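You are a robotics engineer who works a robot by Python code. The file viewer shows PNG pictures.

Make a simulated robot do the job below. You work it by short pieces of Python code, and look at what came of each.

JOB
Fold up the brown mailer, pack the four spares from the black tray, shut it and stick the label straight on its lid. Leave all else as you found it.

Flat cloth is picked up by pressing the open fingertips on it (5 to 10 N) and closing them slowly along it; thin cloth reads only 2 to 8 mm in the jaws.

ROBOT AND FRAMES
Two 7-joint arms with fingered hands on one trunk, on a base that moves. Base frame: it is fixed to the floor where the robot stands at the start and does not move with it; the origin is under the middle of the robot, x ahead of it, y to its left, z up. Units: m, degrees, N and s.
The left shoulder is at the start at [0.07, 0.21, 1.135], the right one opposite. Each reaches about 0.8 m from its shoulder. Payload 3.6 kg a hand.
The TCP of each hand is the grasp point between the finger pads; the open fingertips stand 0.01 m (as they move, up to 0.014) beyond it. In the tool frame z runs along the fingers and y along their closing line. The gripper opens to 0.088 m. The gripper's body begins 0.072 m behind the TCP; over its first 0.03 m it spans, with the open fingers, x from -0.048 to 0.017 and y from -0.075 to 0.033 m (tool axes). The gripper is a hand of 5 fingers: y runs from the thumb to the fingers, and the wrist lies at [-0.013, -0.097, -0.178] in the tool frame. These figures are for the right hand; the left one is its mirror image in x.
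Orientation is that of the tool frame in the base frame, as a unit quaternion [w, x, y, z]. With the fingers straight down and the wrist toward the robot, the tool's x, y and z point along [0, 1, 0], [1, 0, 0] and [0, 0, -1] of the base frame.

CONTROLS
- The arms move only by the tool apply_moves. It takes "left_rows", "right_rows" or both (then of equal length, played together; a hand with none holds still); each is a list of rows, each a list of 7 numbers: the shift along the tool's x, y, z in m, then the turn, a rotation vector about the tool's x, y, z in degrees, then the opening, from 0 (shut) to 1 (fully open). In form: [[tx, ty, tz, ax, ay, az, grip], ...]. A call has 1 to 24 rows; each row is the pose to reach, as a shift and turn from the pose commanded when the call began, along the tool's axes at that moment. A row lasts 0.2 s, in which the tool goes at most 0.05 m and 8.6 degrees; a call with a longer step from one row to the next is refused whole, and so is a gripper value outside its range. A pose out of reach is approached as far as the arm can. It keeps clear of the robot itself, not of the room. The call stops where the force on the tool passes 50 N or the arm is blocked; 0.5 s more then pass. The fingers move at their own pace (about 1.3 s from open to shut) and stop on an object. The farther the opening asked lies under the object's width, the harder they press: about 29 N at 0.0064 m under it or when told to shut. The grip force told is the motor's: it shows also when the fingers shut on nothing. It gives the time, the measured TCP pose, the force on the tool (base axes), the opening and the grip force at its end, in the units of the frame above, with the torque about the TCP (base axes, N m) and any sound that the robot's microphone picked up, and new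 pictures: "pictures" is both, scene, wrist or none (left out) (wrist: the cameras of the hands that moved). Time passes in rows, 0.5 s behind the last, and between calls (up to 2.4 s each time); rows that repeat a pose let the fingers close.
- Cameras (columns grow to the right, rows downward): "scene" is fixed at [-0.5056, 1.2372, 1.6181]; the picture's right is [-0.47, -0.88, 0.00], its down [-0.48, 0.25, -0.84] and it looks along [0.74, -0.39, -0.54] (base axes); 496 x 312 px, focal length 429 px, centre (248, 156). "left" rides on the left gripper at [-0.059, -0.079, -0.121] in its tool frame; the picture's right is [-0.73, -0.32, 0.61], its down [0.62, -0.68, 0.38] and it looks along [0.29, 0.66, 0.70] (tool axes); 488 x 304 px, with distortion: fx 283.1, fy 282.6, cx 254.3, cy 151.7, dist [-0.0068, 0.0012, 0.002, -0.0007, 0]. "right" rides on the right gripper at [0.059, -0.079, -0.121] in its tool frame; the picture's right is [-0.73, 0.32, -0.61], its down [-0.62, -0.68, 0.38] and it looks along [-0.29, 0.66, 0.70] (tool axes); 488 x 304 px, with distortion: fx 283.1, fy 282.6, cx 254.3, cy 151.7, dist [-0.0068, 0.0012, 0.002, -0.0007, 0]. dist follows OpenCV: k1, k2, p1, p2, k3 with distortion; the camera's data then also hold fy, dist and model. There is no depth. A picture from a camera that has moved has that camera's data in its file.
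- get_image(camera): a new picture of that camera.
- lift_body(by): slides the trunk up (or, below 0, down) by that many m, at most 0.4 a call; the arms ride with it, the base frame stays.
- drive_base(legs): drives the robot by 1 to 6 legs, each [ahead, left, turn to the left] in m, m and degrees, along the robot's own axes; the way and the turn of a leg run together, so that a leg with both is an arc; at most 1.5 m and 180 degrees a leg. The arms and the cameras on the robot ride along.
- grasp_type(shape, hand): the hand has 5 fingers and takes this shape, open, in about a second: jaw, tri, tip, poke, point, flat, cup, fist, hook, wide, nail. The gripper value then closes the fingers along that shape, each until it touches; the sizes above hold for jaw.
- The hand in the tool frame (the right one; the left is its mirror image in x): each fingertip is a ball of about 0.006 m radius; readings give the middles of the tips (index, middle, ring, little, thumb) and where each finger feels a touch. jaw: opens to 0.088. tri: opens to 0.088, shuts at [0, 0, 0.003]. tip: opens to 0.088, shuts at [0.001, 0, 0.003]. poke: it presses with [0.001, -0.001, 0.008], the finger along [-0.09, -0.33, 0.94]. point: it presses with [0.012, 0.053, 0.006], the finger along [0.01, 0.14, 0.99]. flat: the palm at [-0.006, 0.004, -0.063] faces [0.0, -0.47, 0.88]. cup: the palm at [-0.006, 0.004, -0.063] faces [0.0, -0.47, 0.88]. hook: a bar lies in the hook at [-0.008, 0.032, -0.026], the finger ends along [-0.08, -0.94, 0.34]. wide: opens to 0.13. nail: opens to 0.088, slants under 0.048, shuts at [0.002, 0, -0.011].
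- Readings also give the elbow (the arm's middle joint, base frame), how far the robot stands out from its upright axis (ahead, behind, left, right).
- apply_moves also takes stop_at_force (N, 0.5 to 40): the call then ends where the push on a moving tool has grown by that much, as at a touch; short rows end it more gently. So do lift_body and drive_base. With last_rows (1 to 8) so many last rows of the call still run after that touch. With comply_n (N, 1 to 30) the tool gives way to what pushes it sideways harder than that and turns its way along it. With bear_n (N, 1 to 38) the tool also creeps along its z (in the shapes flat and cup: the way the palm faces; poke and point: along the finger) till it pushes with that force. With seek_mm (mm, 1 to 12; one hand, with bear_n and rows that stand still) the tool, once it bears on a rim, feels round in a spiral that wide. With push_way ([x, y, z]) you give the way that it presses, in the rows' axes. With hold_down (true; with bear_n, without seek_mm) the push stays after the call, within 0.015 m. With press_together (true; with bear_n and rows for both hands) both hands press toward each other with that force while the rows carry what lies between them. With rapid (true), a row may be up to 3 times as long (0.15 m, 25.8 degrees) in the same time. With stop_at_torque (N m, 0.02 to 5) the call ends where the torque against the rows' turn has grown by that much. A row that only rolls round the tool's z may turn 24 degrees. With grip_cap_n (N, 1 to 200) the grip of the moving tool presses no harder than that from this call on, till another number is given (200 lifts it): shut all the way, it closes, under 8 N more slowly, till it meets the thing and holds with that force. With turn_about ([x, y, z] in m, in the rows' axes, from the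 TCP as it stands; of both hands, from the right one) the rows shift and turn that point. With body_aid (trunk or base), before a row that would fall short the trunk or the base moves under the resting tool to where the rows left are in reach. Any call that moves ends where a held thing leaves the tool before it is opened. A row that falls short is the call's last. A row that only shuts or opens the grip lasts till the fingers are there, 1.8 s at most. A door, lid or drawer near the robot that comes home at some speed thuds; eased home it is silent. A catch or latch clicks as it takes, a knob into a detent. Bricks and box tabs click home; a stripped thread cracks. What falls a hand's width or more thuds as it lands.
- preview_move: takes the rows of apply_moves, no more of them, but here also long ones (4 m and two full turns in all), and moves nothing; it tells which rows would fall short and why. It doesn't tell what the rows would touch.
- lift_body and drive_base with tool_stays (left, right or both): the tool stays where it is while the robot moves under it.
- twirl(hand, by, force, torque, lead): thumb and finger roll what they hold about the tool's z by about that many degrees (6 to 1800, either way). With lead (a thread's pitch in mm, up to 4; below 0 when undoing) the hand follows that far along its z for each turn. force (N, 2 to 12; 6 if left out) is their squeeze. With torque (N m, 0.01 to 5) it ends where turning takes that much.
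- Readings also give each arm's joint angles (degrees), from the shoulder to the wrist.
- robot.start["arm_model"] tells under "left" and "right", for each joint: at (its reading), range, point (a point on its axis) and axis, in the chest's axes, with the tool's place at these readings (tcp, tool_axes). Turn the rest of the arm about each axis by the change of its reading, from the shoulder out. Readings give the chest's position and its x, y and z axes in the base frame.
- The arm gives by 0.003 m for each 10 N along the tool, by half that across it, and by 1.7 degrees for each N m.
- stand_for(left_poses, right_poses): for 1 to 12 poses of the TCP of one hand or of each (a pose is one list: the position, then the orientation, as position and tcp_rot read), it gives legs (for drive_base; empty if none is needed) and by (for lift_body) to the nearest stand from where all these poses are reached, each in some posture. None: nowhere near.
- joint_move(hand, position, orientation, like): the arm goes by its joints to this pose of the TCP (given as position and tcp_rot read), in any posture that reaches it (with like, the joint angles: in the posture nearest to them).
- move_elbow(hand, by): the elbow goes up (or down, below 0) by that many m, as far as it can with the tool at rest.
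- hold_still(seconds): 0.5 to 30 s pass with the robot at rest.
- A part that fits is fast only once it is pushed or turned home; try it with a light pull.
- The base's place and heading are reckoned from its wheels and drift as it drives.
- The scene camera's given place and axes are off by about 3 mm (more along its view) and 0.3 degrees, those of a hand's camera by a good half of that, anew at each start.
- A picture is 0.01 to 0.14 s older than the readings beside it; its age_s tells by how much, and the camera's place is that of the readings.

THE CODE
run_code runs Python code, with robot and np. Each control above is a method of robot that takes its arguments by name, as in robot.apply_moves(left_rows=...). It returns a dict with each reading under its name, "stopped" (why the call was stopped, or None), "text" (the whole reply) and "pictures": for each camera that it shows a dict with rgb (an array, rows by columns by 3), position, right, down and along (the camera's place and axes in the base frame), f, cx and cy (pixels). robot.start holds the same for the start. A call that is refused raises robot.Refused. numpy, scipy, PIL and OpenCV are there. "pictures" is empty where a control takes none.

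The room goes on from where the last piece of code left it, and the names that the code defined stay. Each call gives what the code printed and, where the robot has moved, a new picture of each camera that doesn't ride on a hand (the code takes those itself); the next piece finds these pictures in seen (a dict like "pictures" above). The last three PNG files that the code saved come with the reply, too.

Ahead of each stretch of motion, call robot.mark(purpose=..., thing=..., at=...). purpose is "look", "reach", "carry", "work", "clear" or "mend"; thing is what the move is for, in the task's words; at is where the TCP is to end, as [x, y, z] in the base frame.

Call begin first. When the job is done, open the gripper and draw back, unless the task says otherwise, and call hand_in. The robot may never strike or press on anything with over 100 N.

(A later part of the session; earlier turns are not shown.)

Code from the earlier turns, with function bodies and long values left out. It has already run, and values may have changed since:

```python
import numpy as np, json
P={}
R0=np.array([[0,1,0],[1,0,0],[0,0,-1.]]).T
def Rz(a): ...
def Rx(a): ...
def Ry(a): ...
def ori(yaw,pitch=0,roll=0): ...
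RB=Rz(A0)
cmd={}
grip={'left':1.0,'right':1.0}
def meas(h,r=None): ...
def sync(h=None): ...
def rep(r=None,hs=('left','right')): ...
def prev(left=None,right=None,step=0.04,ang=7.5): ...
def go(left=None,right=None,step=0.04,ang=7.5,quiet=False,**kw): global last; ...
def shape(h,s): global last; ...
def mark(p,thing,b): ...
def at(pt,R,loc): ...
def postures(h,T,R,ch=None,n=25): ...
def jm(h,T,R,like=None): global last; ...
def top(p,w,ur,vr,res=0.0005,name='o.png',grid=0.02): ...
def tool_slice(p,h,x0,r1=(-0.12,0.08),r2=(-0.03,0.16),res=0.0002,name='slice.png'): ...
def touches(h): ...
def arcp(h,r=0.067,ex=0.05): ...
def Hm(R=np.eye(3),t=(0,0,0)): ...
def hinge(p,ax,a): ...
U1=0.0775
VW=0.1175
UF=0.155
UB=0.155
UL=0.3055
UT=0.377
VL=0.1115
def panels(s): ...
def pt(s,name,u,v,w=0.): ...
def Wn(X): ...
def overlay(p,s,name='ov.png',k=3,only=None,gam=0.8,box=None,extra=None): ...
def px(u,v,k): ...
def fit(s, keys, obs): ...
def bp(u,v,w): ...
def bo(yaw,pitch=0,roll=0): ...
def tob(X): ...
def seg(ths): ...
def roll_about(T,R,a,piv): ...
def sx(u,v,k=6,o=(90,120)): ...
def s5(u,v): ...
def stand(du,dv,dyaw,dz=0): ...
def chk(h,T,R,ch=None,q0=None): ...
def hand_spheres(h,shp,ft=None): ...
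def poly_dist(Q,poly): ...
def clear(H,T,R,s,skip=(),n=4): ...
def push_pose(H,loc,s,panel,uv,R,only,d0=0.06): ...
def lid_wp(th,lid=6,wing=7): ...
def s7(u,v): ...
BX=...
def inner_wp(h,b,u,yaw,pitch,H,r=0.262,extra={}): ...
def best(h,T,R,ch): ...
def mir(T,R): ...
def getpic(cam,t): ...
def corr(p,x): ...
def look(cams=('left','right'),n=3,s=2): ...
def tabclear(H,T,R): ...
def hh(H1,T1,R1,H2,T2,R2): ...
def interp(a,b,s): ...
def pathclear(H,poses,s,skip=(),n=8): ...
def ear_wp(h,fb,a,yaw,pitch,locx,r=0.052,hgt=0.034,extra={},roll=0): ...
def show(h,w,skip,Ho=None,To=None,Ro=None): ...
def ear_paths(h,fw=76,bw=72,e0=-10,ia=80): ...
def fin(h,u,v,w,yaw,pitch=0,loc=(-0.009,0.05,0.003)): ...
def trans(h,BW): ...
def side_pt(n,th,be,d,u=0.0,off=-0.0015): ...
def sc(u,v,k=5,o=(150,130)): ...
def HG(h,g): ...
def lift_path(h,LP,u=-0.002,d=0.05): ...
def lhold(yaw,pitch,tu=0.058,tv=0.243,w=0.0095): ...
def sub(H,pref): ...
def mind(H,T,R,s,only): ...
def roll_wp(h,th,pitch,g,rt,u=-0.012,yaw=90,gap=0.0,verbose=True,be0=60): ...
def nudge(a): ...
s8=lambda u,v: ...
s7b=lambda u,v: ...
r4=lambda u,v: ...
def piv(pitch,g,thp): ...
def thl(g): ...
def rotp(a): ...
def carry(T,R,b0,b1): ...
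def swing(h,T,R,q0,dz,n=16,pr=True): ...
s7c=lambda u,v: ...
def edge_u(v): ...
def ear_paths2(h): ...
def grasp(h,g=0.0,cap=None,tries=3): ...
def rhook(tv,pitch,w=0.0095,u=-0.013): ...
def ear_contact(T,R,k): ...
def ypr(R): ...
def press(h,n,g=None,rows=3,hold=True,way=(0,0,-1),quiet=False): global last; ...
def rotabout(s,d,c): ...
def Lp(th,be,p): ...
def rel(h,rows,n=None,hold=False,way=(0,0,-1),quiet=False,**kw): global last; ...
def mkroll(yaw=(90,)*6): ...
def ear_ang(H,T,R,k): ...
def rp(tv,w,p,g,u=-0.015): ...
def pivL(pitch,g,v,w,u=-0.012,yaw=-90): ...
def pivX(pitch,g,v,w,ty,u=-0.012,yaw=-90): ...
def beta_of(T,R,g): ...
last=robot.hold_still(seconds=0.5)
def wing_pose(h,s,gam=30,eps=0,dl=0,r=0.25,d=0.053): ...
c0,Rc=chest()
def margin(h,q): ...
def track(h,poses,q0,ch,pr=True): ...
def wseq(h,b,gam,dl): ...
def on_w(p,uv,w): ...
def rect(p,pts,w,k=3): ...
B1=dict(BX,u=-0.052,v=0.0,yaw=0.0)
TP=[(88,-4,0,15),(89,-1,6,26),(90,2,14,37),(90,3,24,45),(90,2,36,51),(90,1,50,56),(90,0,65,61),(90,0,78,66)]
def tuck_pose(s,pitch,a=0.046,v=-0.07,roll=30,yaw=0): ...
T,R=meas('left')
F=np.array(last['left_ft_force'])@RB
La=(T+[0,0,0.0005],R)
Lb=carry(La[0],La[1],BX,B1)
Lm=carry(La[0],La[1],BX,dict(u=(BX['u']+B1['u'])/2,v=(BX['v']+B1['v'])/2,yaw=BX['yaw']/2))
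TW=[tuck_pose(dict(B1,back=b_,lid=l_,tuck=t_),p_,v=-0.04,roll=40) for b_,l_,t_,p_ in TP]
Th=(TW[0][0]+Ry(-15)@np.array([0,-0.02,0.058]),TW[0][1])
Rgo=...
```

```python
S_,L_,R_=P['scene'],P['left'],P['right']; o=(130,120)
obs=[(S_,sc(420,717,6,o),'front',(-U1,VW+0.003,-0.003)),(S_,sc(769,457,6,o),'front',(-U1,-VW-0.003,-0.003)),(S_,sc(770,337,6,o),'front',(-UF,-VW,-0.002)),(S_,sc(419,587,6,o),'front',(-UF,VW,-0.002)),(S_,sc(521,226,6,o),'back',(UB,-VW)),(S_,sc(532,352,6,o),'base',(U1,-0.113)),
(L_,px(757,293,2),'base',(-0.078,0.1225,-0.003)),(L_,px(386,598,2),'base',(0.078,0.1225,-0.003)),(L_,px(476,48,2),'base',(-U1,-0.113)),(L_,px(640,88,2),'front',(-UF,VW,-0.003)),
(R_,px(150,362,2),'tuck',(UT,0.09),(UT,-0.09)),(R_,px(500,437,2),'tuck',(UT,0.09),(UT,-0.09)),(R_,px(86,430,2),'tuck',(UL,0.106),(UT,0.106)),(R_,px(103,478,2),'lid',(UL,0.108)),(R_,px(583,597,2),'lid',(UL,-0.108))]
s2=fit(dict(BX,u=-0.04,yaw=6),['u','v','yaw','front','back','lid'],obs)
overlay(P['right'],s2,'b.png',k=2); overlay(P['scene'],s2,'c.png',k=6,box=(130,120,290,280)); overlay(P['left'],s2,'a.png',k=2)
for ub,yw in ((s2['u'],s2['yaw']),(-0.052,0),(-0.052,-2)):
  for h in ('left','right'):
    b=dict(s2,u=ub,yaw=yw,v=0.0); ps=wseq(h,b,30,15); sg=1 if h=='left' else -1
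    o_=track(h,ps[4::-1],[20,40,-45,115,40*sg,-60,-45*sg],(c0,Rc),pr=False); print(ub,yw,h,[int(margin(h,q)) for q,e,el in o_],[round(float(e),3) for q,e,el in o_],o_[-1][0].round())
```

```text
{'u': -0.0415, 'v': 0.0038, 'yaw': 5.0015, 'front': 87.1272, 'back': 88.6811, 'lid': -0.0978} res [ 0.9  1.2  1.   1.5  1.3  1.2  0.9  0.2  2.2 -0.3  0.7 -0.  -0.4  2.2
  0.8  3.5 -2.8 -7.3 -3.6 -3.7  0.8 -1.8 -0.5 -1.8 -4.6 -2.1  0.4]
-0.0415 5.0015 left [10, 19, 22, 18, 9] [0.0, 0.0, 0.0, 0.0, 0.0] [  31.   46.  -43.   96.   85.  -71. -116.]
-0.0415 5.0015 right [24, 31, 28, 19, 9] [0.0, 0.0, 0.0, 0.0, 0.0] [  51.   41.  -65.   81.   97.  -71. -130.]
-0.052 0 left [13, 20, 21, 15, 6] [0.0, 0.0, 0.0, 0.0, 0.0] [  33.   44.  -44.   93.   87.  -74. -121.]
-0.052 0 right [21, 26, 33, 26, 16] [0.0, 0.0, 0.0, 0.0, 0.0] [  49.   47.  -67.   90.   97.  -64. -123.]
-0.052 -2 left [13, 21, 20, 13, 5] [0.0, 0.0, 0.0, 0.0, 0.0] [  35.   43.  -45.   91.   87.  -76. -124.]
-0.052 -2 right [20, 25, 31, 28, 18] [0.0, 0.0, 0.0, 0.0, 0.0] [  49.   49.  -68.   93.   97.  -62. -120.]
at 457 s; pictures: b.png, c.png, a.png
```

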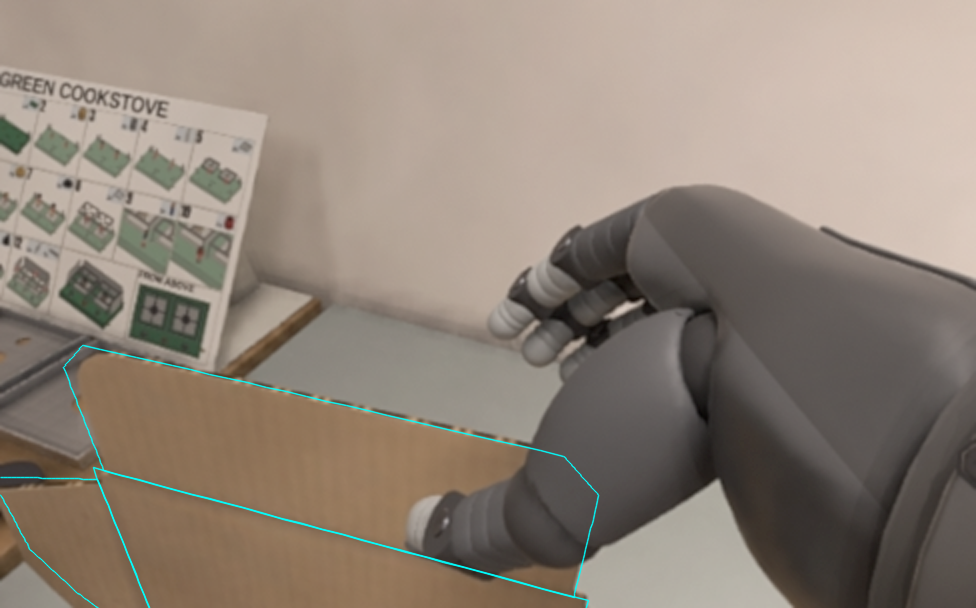

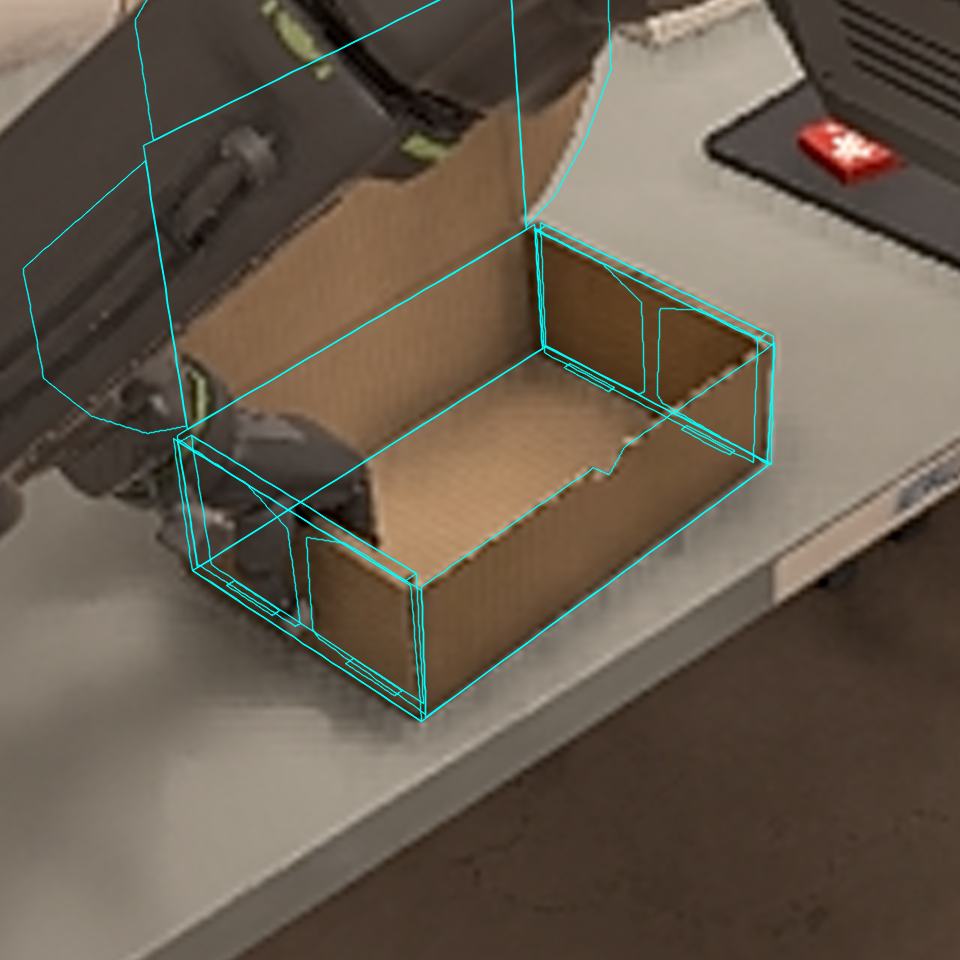

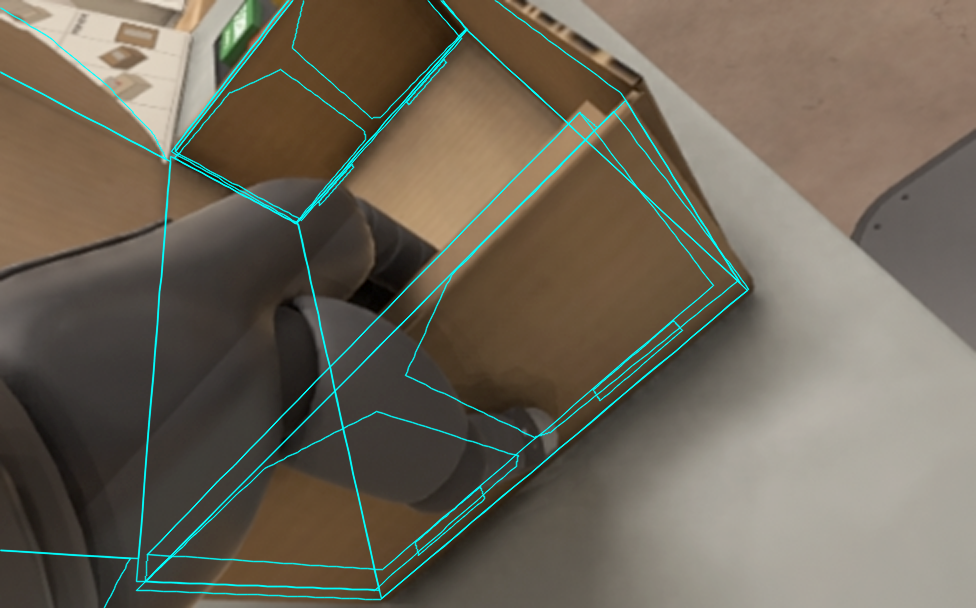

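```python
BX.update(u=-0.0415,v=0.0038,yaw=5.0,front=87,back=88.7,lid=0)
TP=[(88.7,0,0,16),(89.5,1,6,29),(90,2,14,40),(90,3,24,47),(90,3,36,53),(90,3,50,57),(90,2,65,62),(90,1,78,66)]
TW=[tuck_pose(dict(BX,back=b_,lid=l_,tuck=t_),p_,v=-0.04,roll=40) for b_,l_,t_,p_ in TP]
mark('reach','mailer front flap',TW[0][0])
shape('right','tri'); sync('right')
mid=(TW[0][0]+np.array([-0.006,-0.01,0.028]),TW[0][1],0.6)
ft=np.array(last['right_fingertips']); Htri=hand_spheres('right','jaw',ft)
pathclear(Htri,[cmd['right'],mid,TW[0]],BX)
go(right=[mid,TW[0]+(0.3,)],step=0.012,ang=4,stop_at_force=5,quiet=True,grip_cap_n=200); print(last['stopped'])
grasp('right',0,200); rep(last)
look(('right','scene')); overlay(P['right'],BX,'b.png',k=2)
```

```text
right tri [[0.0071, 0.0485, 0.0032], [-0.0072, 0.0498, 0.0043], [-0.0212, -0.0055, -0.0437], [-0.0308, -0.0065, -0.046], [0.0004, -0.0489, 0.0008]]
  seg 0 (0.0134, 'tuck', 'f3_0.8', [0.394, -0.102, 0.0]) tab (0.2868, 'th_1.0')
  seg 1 (-0.0063, 'tuck', 'f2_0.9', [0.37, -0.083, -0.0]) tab (0.2588, 'th_1.0')
stopped in row 6 (right hand): the force on the tool changed by as much as was asked; the commanded pose now lies on the row's line, as far along as the tool got
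right width 0.0105 force 29.2 t 461.8 touch [[0.0068, 0.0095, 0.0015], [-0.009, 0.0061, 0.0007], None, None, [0.0008, 0.0062, -0.0001]]
t 461.8 stopped: None
  left T [-0.0622  0.1204  0.0293] ypr [-89.7   0.3  -0.2] F [-1.6 -1.2  8.9] w 0.0082 ff 14.3 q [32, 42, -72, 86, 86, -42, -65] elb [-0.24  0.39  0.35]
  right T [ 0.0456 -0.0363  0.2937] ypr [18.2 20.8 38. ] F [0.1 0.5 3. ] w 0.0105 ff 29.2 q [20, 32, -35, 118, 32, -47, 50] elb [-0.28 -0.35  0.31]
  | left_mean force: [-2.11, -0.14, 8.76]
  | left_still pressing with: 9
  | left_touch: [[-0.0059, 0.0069, 0.003], [0.0081, 0.0046, 0.003], [0.0218, 0.0038, -0.0011], -, [0.0005, -0.003, 0.0018]]
  | right_mean force: [0.83, -0.13, 2.52]
  | right_touch: [[0.0068, 0.0095, 0.0015], [-0.009, 0.0061, 0.0007], -, -, [0.0008, 0.0062, -0.0001]]
  | right joints allow a turn about the tool's z of: [40.0, -30.0]
at 462 s; pictures: scene, right.png, scene.png, b.png
```

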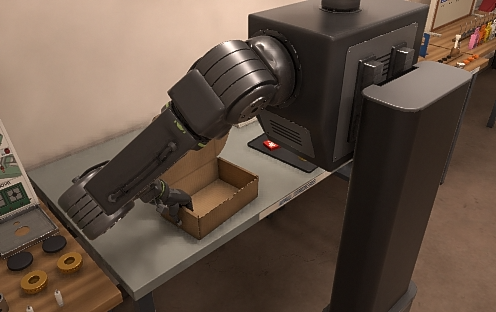

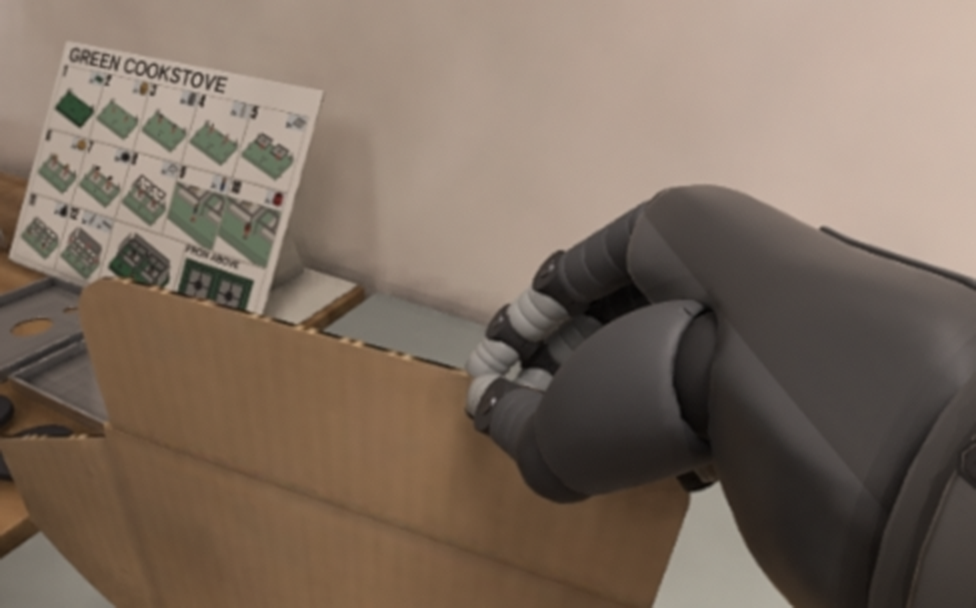

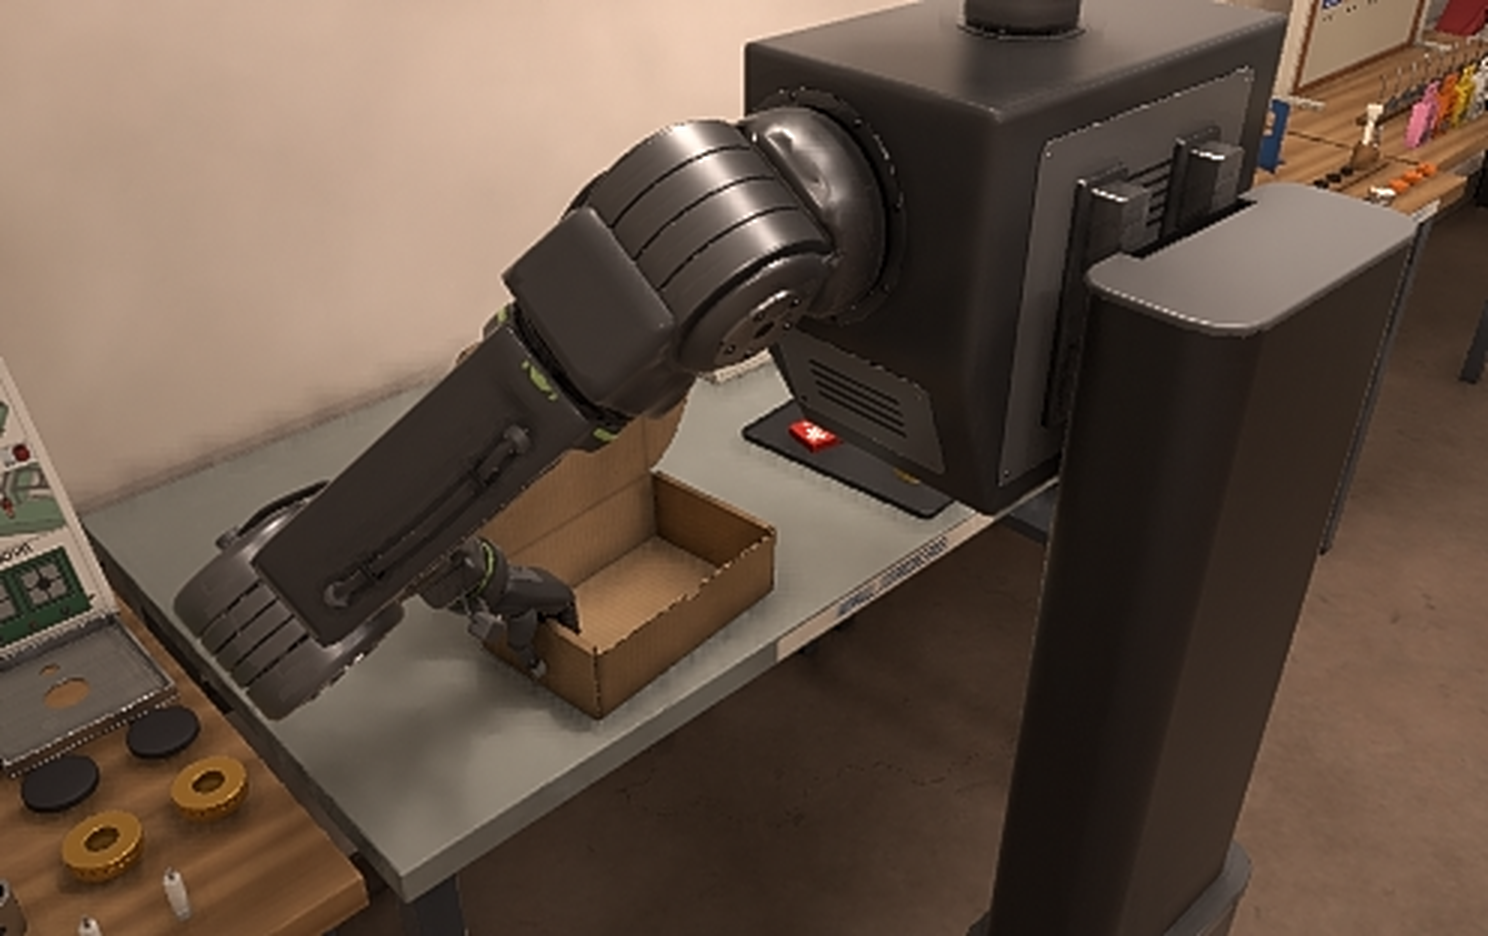

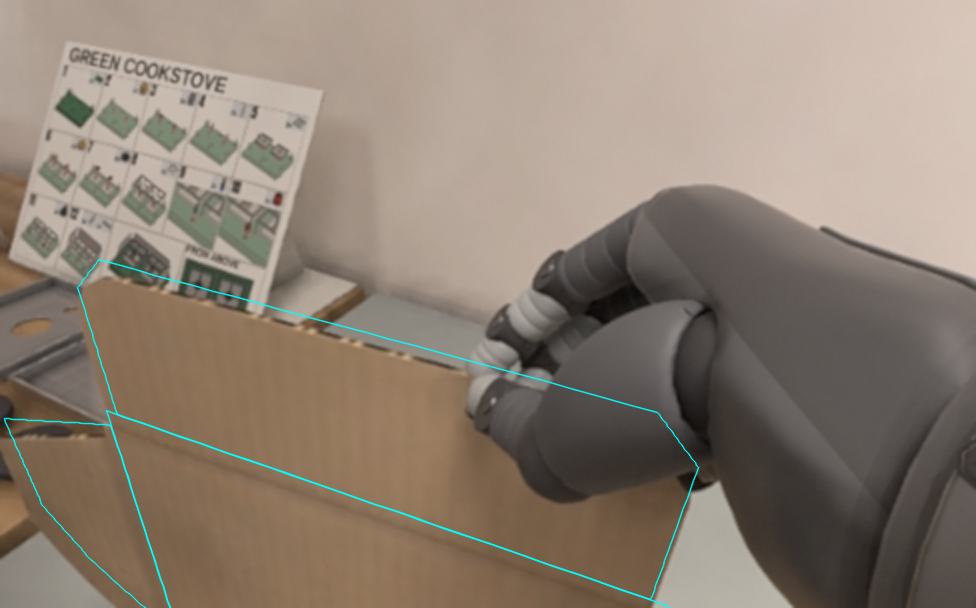

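```python
TW=[tuck_pose(dict(BX,back=b_,lid=l_,tuck=t_),p_,v=-0.08,roll=38,a=0.047) for b_,l_,t_,p_ in TP]
def HT(g):
    ft=np.array([[0.0071,0.0485,0.0032],[-0.0072,0.0498,0.0043],[-0.0212,-0.0055,-0.0437],[-0.0308,-0.0065,-0.046],[0.0004,-0.0489,0.0008]])
    for i in (0,1,4): ft[i,1]=np.sign(ft[i,1])*(0.0065+0.0425*g); ft[i,2]=0.003
    return hand_spheres('right','jaw',ft)
sync('right'); T,R=cmd['right']
w1=(T+[0,0,0.002],R,0.35); w2=(TW[0][0]+[0,0.012,0.02],TW[0][1],0.35)
pathclear(HT(0.35),[w1,w2,TW[0]],BX)
for (b_,l_,t_,p_),(T_,R_) in zip(TP,TW): print(t_,[x[:3] for x in clear(sub(HT(0.0),('f2','f3','palm','cam','flange')),T_,R_,dict(BX,back=b_,lid=l_,tuck=t_),n=2)])
prev(right=[w1,w2]+TW,step=0.02)
```

```text
seg 0 (0.0023, 'tuck', 'f3_0.8', [0.383, -0.098, -0.005]) tab (0.2812, 'th_1.0')
  seg 1 (0.0113, 'tuck', 'f2_0.8', [0.372, -0.12, -0.009]) tab (0.2657, 'th_1.0')
0 [(0.0113, 'tuck', 'f2_0.8'), (0.0604, 'lid', 'f3_0.8')]
6 [(0.0111, 'tuck', 'f2_0.8'), (0.0605, 'lid', 'f3_0.9')]
14 [(0.011, 'tuck', 'f2_0.8'), (0.0604, 'lid', 'f3_0.9')]
24 [(0.0111, 'tuck', 'f2_0.8'), (0.0606, 'lid', 'f3_0.9')]
36 [(0.0114, 'tuck', 'f2_0.8'), (0.0604, 'lid', 'f3_0.8')]
50 [(0.0122, 'tuck', 'f2_0.8'), (0.0596, 'lid', 'f2_0.8')]
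65 [(0.0128, 'tuck', 'f2_0.9'), (0.0574, 'lid', 'f2_0.6')]
78 [(0.0132, 'tuck', 'f2_0.9'), (0.0551, 'lid', 'f2_0.6')]
14 rows; every row is in reach
right fingertips at the last pose, as now bent (base frame): [[0.462, 0.816, 1.072], [0.472, 0.807, 1.066], [0.452, 0.753, 1.067], [0.457, 0.744, 1.066], [0.459, 0.81, 1.064]]
at 462 s; pictures: scene
```

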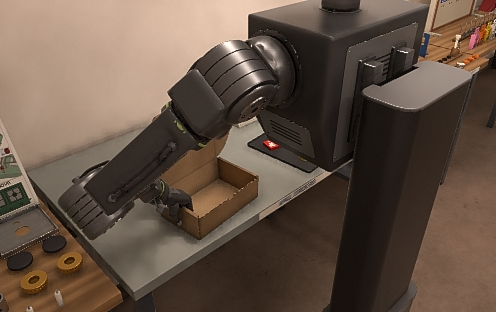

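```python
mark('mend','mailer front flap',TW[0][0]); grip['right']=0.1
go(right=[(T,R,0.35,0.002),w1,w2,TW[0]+(0.3,)],step=0.01,ang=4,quiet=True); print(last['stopped'],np.array(last['right_ft_force'])@RB)
grasp('right',0,200); rep(last)
look(('right',)); overlay(P['right'],BX,'b.png',k=2)
```

```text
None [ 0.276767    0.23108446 -0.3       ]
right width 0.0007 force 28.9 t 466.4 touch [[0.0072, 0.0031, 0.0012], [-0.0071, 0.0005, 0.0021], None, None, [0.0001, -0.0009, 0.0031]]
t 466.4 stopped: None
  left T [-0.0619  0.1204  0.0292] ypr [-89.7   0.3  -0.2] F [-2.5  0.2  8.7] w 0.0085 ff 15.0 q [32, 42, -72, 86, 86, -42, -65] elb [-0.24  0.39  0.35]
  right T [ 0.0474 -0.0708  0.2774] ypr [17.2 19.8 36.4] F [0.2 0.5 0.5] w 0.0007 ff 28.9 q [18, 37, -34, 117, 37, -43, 48] elb [-0.3  -0.38  0.31]
  | left_mean force: [-1.93, 0.11, 8.74]
  | left_still pressing with: 9
  | left_touch: [[-0.0059, 0.0072, 0.002], [0.0073, 0.0051, 0.0031], [0.0218, 0.004, -0.001], -, [-0.0002, -0.0035, 0.0028]]
  | right_mean force: [0.5, 0.0, 0.18]
  | right_touch: [[0.0072, 0.0031, 0.0012], [-0.0071, 0.0005, 0.0021], -, -, [0.0001, -0.0009, 0.0031]]
  | right joints allow a turn about the tool's z of: [40.0, -20.0]
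at 466 s; pictures: scene, right.png, b.png
```

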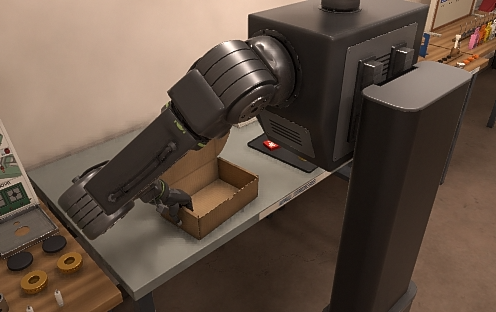

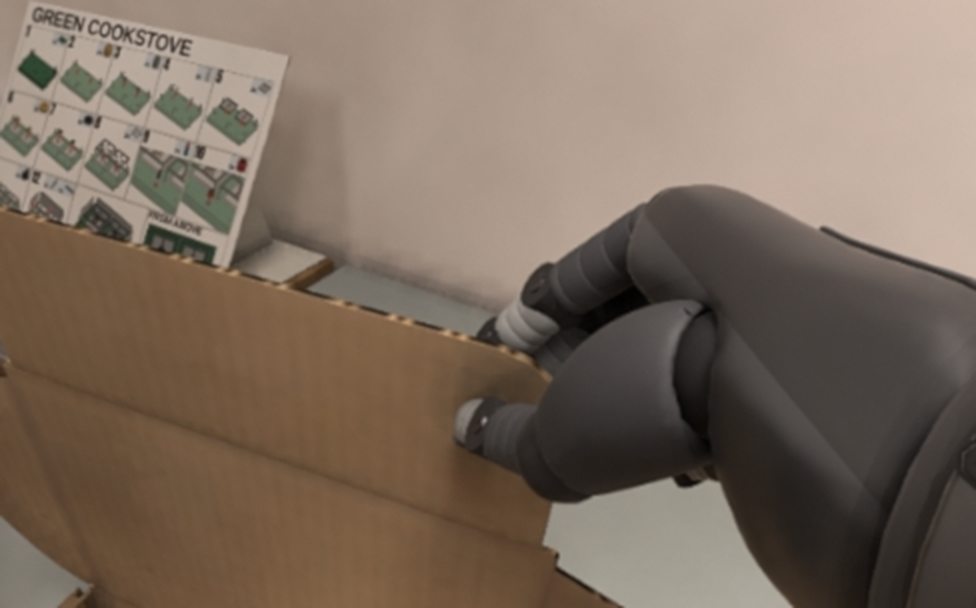

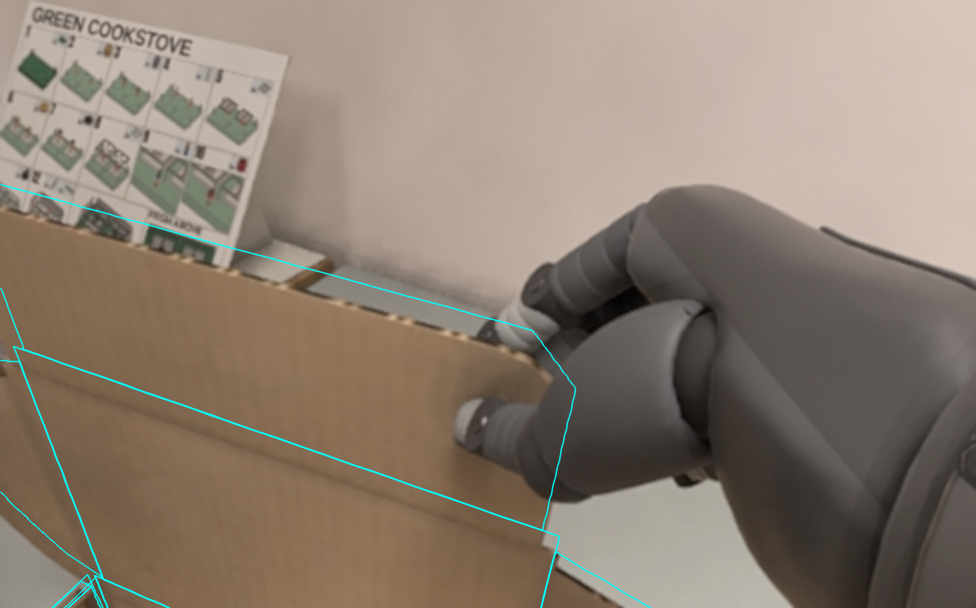

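```python
TW=[tuck_pose(dict(BX,w=-0.004,back=b_,lid=l_,tuck=t_),p_,v=-0.08,roll=38,a=0.051) for b_,l_,t_,p_ in TP]
print(TW[0][0],cmd['right'][0])
mark('work','mailer front flap',TW[-1][0])
go(right=[p+(0.0,) for p in TW[1:5]],step=0.005,ang=3.5,stop_at_force=26)
look(('right','left')); s_=dict(BX,w=-0.004,back=90,lid=3,tuck=36); overlay(P['right'],s_,'b.png',k=2)
```

```text
[ 0.04998897 -0.07035538  0.28016661] [ 0.04989857 -0.07036329  0.28016764]
t 469.8 stopped: None
  left T [-0.0617  0.1212  0.028 ] ypr [-89.7   0.3  -0.1] F [-0.5  0.2  8.2] w 0.0085 ff 13.8 q [32, 42, -72, 85, 86, -42, -65] elb [-0.24  0.39  0.35]
  right T [-0.0011 -0.0753  0.2694] ypr [37.1 59.2 22.1] F [-1.2 -1.5  5.1] w 0.0002 ff 29.3 q [-7, 33, -27, 116, 13, 3, 34] elb [-0.4  -0.36  0.29]
  | left_still pressing with: 9
  | left_touch: [[-0.0061, 0.0068, 0.0028], [0.0085, 0.007, 0.0022], [0.0214, 0.0038, -0.001], -, [0.0002, -0.0034, 0.0019]]
  | right_touch: [[0.0082, 0.0054, 0.0027], [-0.0074, 0.0002, 0.0021], -, -, [0.0016, -0.0014, 0.0013]]
  | right joints allow a turn about the tool's z of: [50.0, -250.0]
at 470 s; pictures: scene, right.png, left.png, b.png
```

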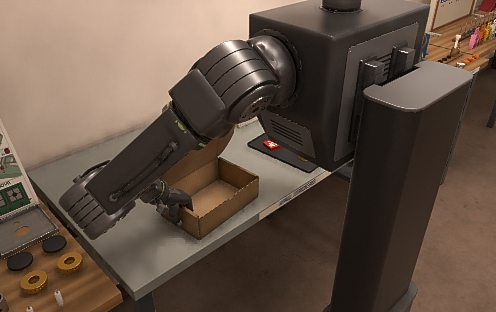

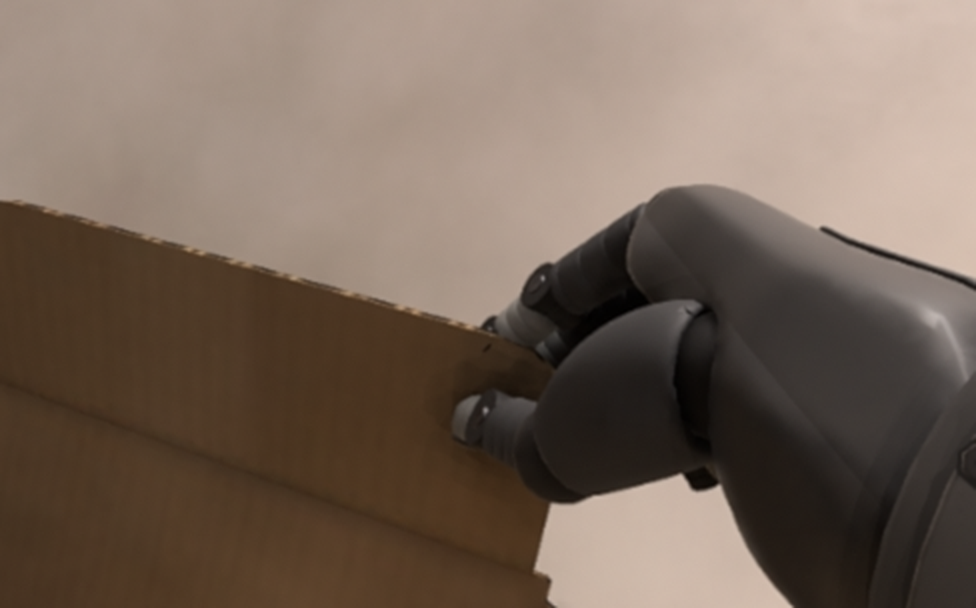

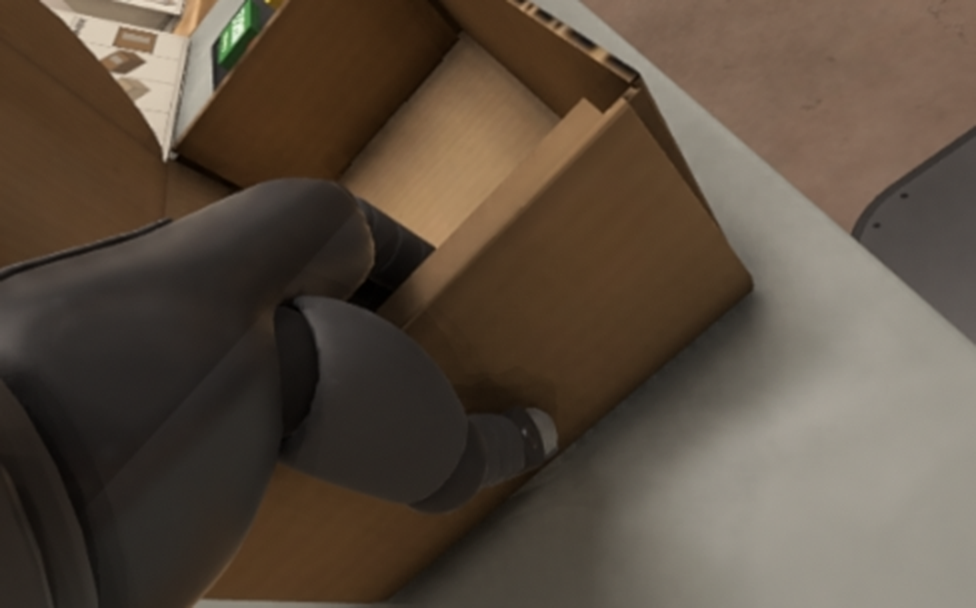

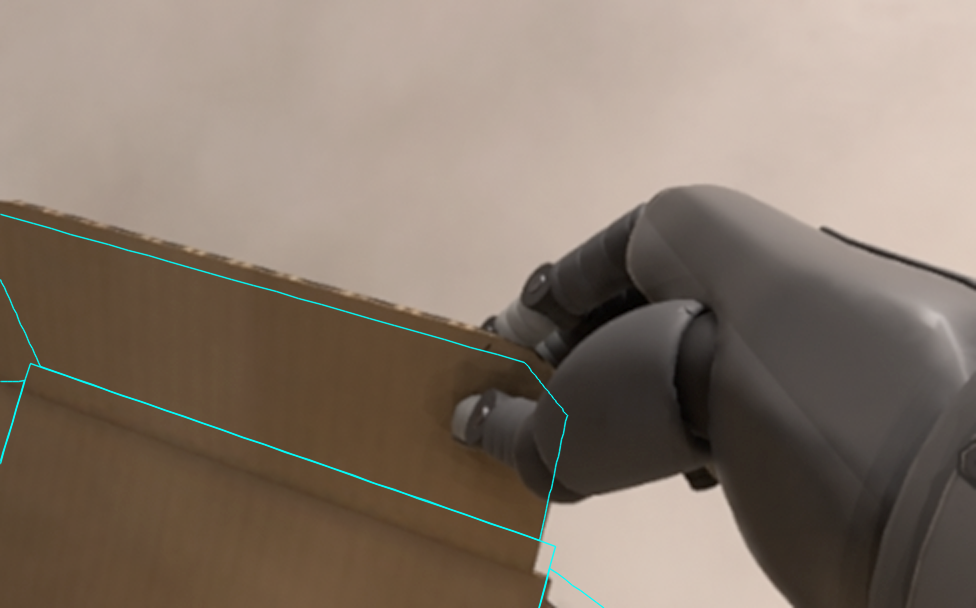

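```python
R_=P['right']
obs=[(R_,px(10,203,2),'tuck',(UT,0.09),(UT,-0.09)),(R_,px(460,324,2),'tuck',(UT,0.09),(UT,-0.09)),(R_,px(0,382,2),'lid',(UL,0.1),(UL,-0.1)),(R_,px(450,543,2),'lid',(UL,0.1),(UL,-0.1)),(R_,px(550,577,2),'lid',(UL,-VL))]
for w_ in (0,-0.003): s5=fit(dict(BX,w=w_,back=90,lid=3,tuck=36),['lid','tuck'],obs)
s5=fit(dict(BX,back=90,lid=3,tuck=36),['lid','tuck','w','v'],obs)
overlay(P['right'],s5,'b.png',k=2)
```

```text
{'lid': 14.2131, 'tuck': 18.1536} res [ 0.6 -0.4  0.6  0.2 -2.4 -0.2]
{'lid': 12.1896, 'tuck': 17.0695} res [ 0.6 -0.4  0.6  0.3 -2.3 -0.1]
{'lid': 8.1944, 'tuck': -27.4594, 'w': -0.0084, 'v': 0.0027} res [ 0.6 -0.4  0.7  0.3 -0.2  0.6]
at 470 s; pictures: b.png
```

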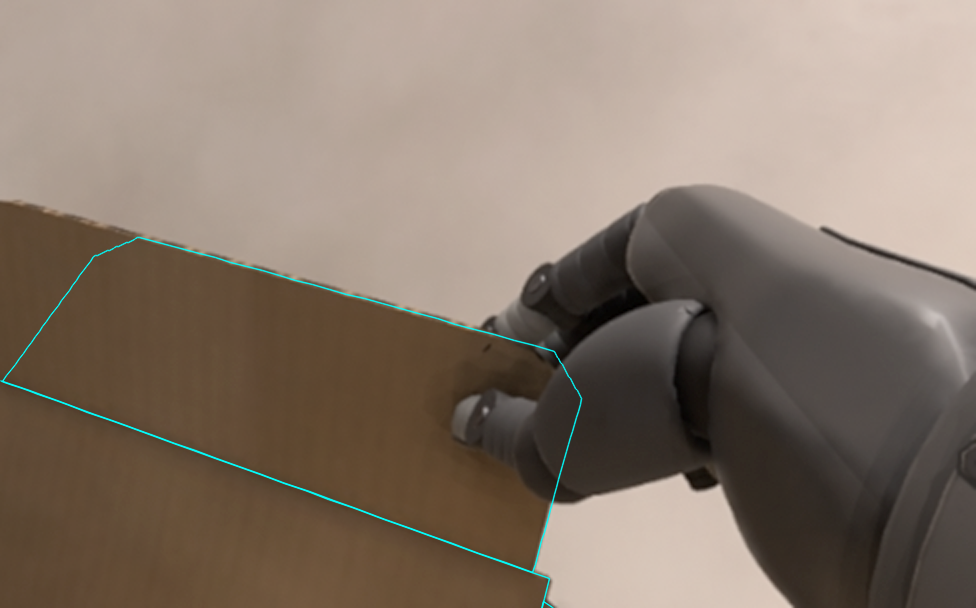

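```python
go(right=[p+(0.0,) for p in TW[5:]],step=0.004,ang=3,stop_at_force=26)
look(('right','left')); s_=dict(BX,w=-0.004,back=90,lid=1,tuck=78); overlay(P['right'],s_,'b.png',k=2)
```

```text
t 472.3 stopped: None
  left T [-0.062   0.1213  0.0277] ypr [-89.7   0.3  -0.1] F [ 0.6 -1.9  8.7] w 0.009 ff 13.8 q [32, 42, -72, 85, 86, -42, -66] elb [-0.24  0.39  0.35]
  right T [-0.0145 -0.0767  0.24  ] ypr [40.7 70.9 14.6] F [-1.5 -1.5  6.9] w 0.0002 ff 28.8 q [-9, 29, -28, 104, 8, 26, 29] elb [-0.41 -0.34  0.27]
  | left_still pressing with: 9
  | left_touch: [[-0.0054, 0.0067, 0.0024], [0.0084, 0.0062, 0.0021], [0.0223, 0.0053, -0.0005], -, [-0.0002, -0.0035, 0.0022]]
  | right_touch: [[0.0072, 0.0004, 0.002], [-0.0071, 0.0016, 0.0039], -, -, [-0.0017, -0.0016, 0.0009]]
  | right joints allow a turn about the tool's z of: [60.0, -220.0]
at 472 s; pictures: scene, right.png, left.png, b.png
```

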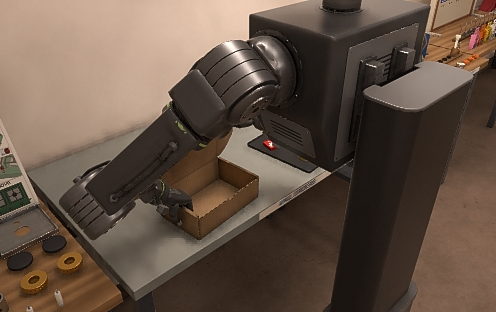

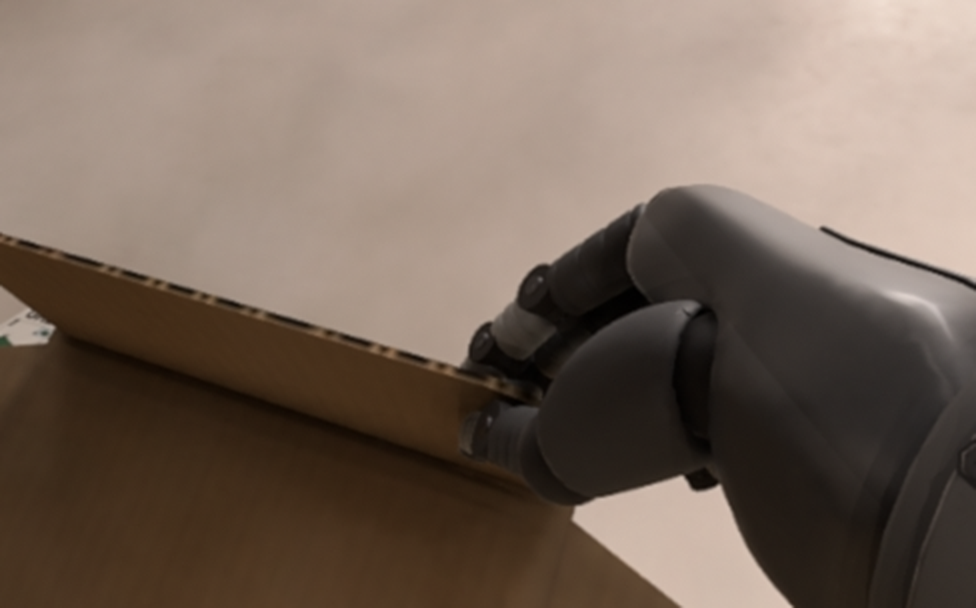

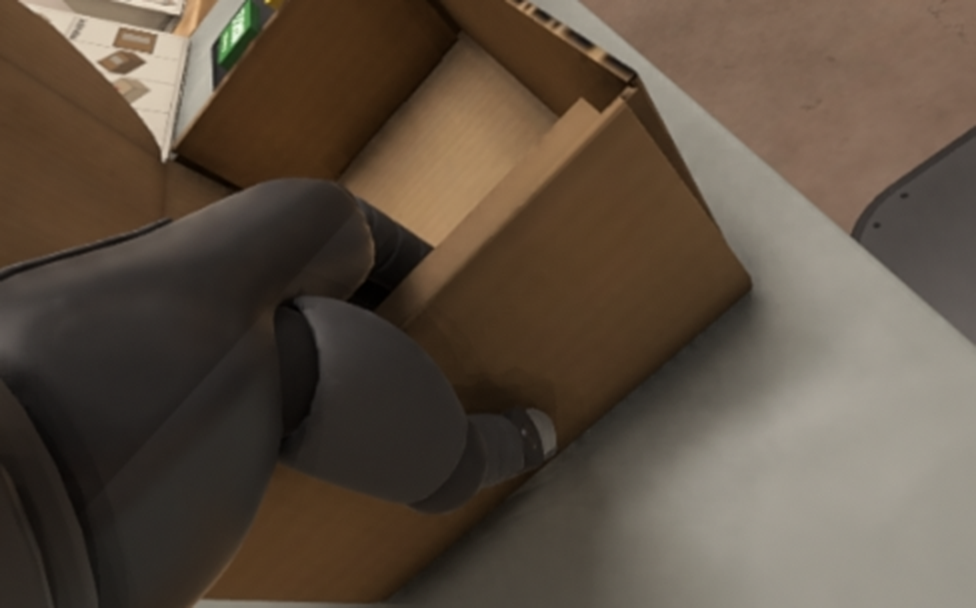

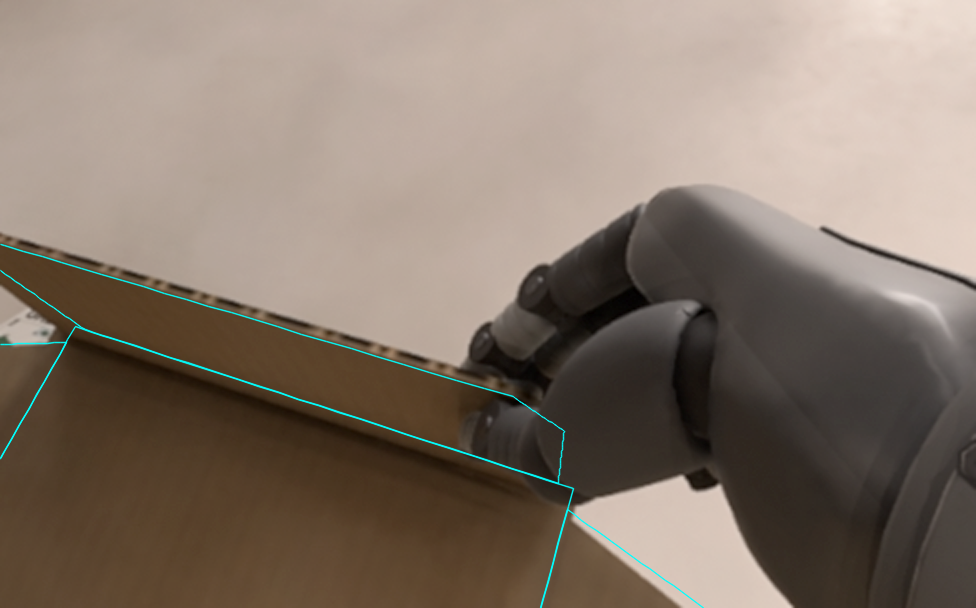

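```python
BX.update(tuck=42,lid=1,back=89)
for dz in (0,-0.04):
  for h in ('left','right'):
   for gam,dl in ((30,10),(30,15),(35,15)):
    ps=wseq(h,BX,gam,dl); sg=1 if h=='left' else -1
    o_=track(h,ps[4::-1],[20,40,-45,115,40*sg,-60,-45*sg],(c0+[0,0,dz],Rc),pr=False); o2=track(h,ps[5:],o_[0][0],(c0+[0,0,dz],Rc),pr=False)
    print(dz,h,gam,dl,[int(margin(h,q)) for q,e,el in o_[::-1]+o2],max(round(float(e),3) for q,e,el in o_+o2),o_[-1][0].round())
print(best('right',np.array([0.098,-0.52,0.013]),ori(0,0),(c0+[0,0,-0.04],Rc)))
eb=[tuck_pose(dict(BX,w=-0.004,back=90,lid=l_,tuck=t_),p_,v=-0.08,roll=38,a=0.051) for l_,t_,p_ in ((1,62,60),(1,48,53),(1,44,50))]
out1=(eb[2][0]-eb[2][1][:,2]*0.05+[0,-0.012,0.0],eb[2][1])
Rv=(np.array([-0.06,-0.29,0.17]),ori(0,8,8))
out2=(np.array([-0.05,-0.2,0.26]),Ry(-28)@Rx(24)@R0)
pathclear(HT(0.45),[eb[2],out1,out2,Rv],BX)
prev(right=eb+[out1,out2,Rv])
```

```text
0 left 30 10 [5, 16, 24, 24, 17, 17, 22, 33] 0.0 [  31.   45.  -42.   92.   90.  -75. -121.]
0 left 30 15 [10, 18, 23, 20, 11, 17, 22, 35] 0.0 [  30.   47.  -43.   96.   85.  -71. -117.]
0 left 35 15 [15, 25, 27, 21, 14, 17, 24, 39] 0.0 [  28.   49.  -43.   97.   89.  -65. -121.]
0 right 30 10 [5, 17, 28, 34, 29, 23, 26, 37] 0.0 [  52.   39.  -65.   76.  102.  -75. -134.]
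0 right 30 15 [10, 20, 29, 31, 24, 22, 25, 37] 0.0 [  51.   41.  -66.   82.   98.  -70. -129.]
0 right 35 15 [17, 29, 37, 29, 26, 22, 27, 40] 0.0 [  53.   44.  -71.   82.  105.  -63. -135.]
-0.04 left 30 10 [1, 11, 19, 19, 11, 11, 14, 26] 0.0 [  33.   46.  -38.   96.   91.  -79. -117.]
-0.04 left 30 15 [5, 13, 17, 14, 5, 11, 14, 26] 0.0 [  32.   48.  -39.  101.   86.  -76. -112.]
-0.04 left 35 15 [11, 20, 22, 16, 7, 11, 16, 29] 0.0 [  29.   50.  -39.  102.   89.  -70. -116.]
-0.04 right 30 10 [1, 11, 21, 27, 23, 17, 18, 28] 0.0 [  52.   40.  -59.   81.  100.  -80. -129.]
-0.04 right 30 15 [5, 14, 22, 24, 17, 16, 18, 28] 0.0 [  51.   42.  -59.   86.   96.  -76. -125.]
-0.04 right 35 15 [12, 23, 32, 24, 21, 15, 19, 31] 0.0 [  52.   45.  -64.   87.  102.  -69. -130.]
11 [44, 31, 8, 14, 51, -39, -59]
  seg 0 (0.0068, 'tuck', 'f0_1.0', [0.379, -0.09, -0.016]) tab (0.2313, 'wrist')
  seg 1 (0.0318, 'tuck', 'f0_1.0', [0.404, -0.117, -0.012]) tab (0.2392, 'th_1.0')
  seg 2 (0.0945, 'tuck', 'f0_1.0', [0.391, -0.197, 0.033]) tab (0.1571, 'th_1.0')
13 rows; every row is in reach
right fingertips at the last pose, as now bent (base frame): [[0.472, 0.597, 0.988], [0.478, 0.584, 0.985], [0.468, 0.559, 1.039], [0.469, 0.548, 1.041], [0.467, 0.586, 0.985]]
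at 472 s; pictures: scene
```

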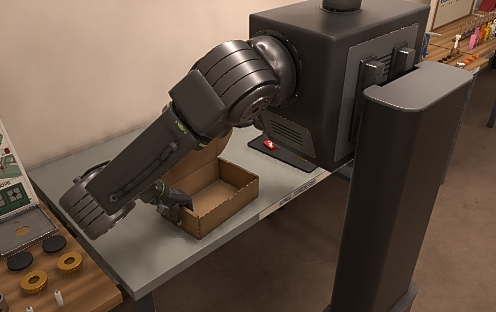

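```python
mark('clear','mailer front flap',out1[0])
T,R=meas('right'); F=np.array(last['right_ft_force'])@RB
go(right=[eb[0]+(0.0,0.008),eb[1]+(0.0,0.008),eb[2]+(0.3,0.002),(eb[2][0]-eb[2][1][:,2]*0.012,eb[2][1],0.45,0.006),out1+(0.5,0.015)],step=0.015,ang=5,quiet=True); print(last['stopped'])
mark('reach','red JET KIT box',np.array([0.06,-0.384,0.013]))
go(right=[out2+(0.7,),Rv+(0.85,)],step=0.035,ang=7.5)
look(('right','left','scene')); top(P['right'],0.015,(-0.16,0.2),(-0.66,-0.28),name='a.png')
overlay(P['scene'],BX,'c.png',k=6,box=(130,100,290,260)); overlay(P['right'],None,'b.png',k=3)
```

```text
None
t 477.8 stopped: None
  left T [-0.0628  0.1217  0.0275] ypr [-89.7   0.3  -0.2] F [-2.   0.1  9.8] w 0.0091 ff 14.4 q [32, 42, -72, 85, 86, -42, -66] elb [-0.24  0.39  0.35]
  right T [-0.063  -0.2902  0.1695] ypr [0.4 8.  7.9] F [-0.4  0.5  0.2] w 0.0762 ff 0.2 q [-23, 54, -6, 125, 22, -44, 43] elb [-0.44 -0.45  0.37]
  | left_still pressing with: 9
  | left_touch: [[-0.0049, 0.0065, 0.0024], [0.0093, 0.0062, 0.0034], [0.0222, 0.0048, -0.001], -, [0.0012, -0.0027, 0.0007]]
  | right joints allow a turn about the tool's z of: [40.0, -30.0]
at 478 s; pictures: scene, a.png, c.png, b.png
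```

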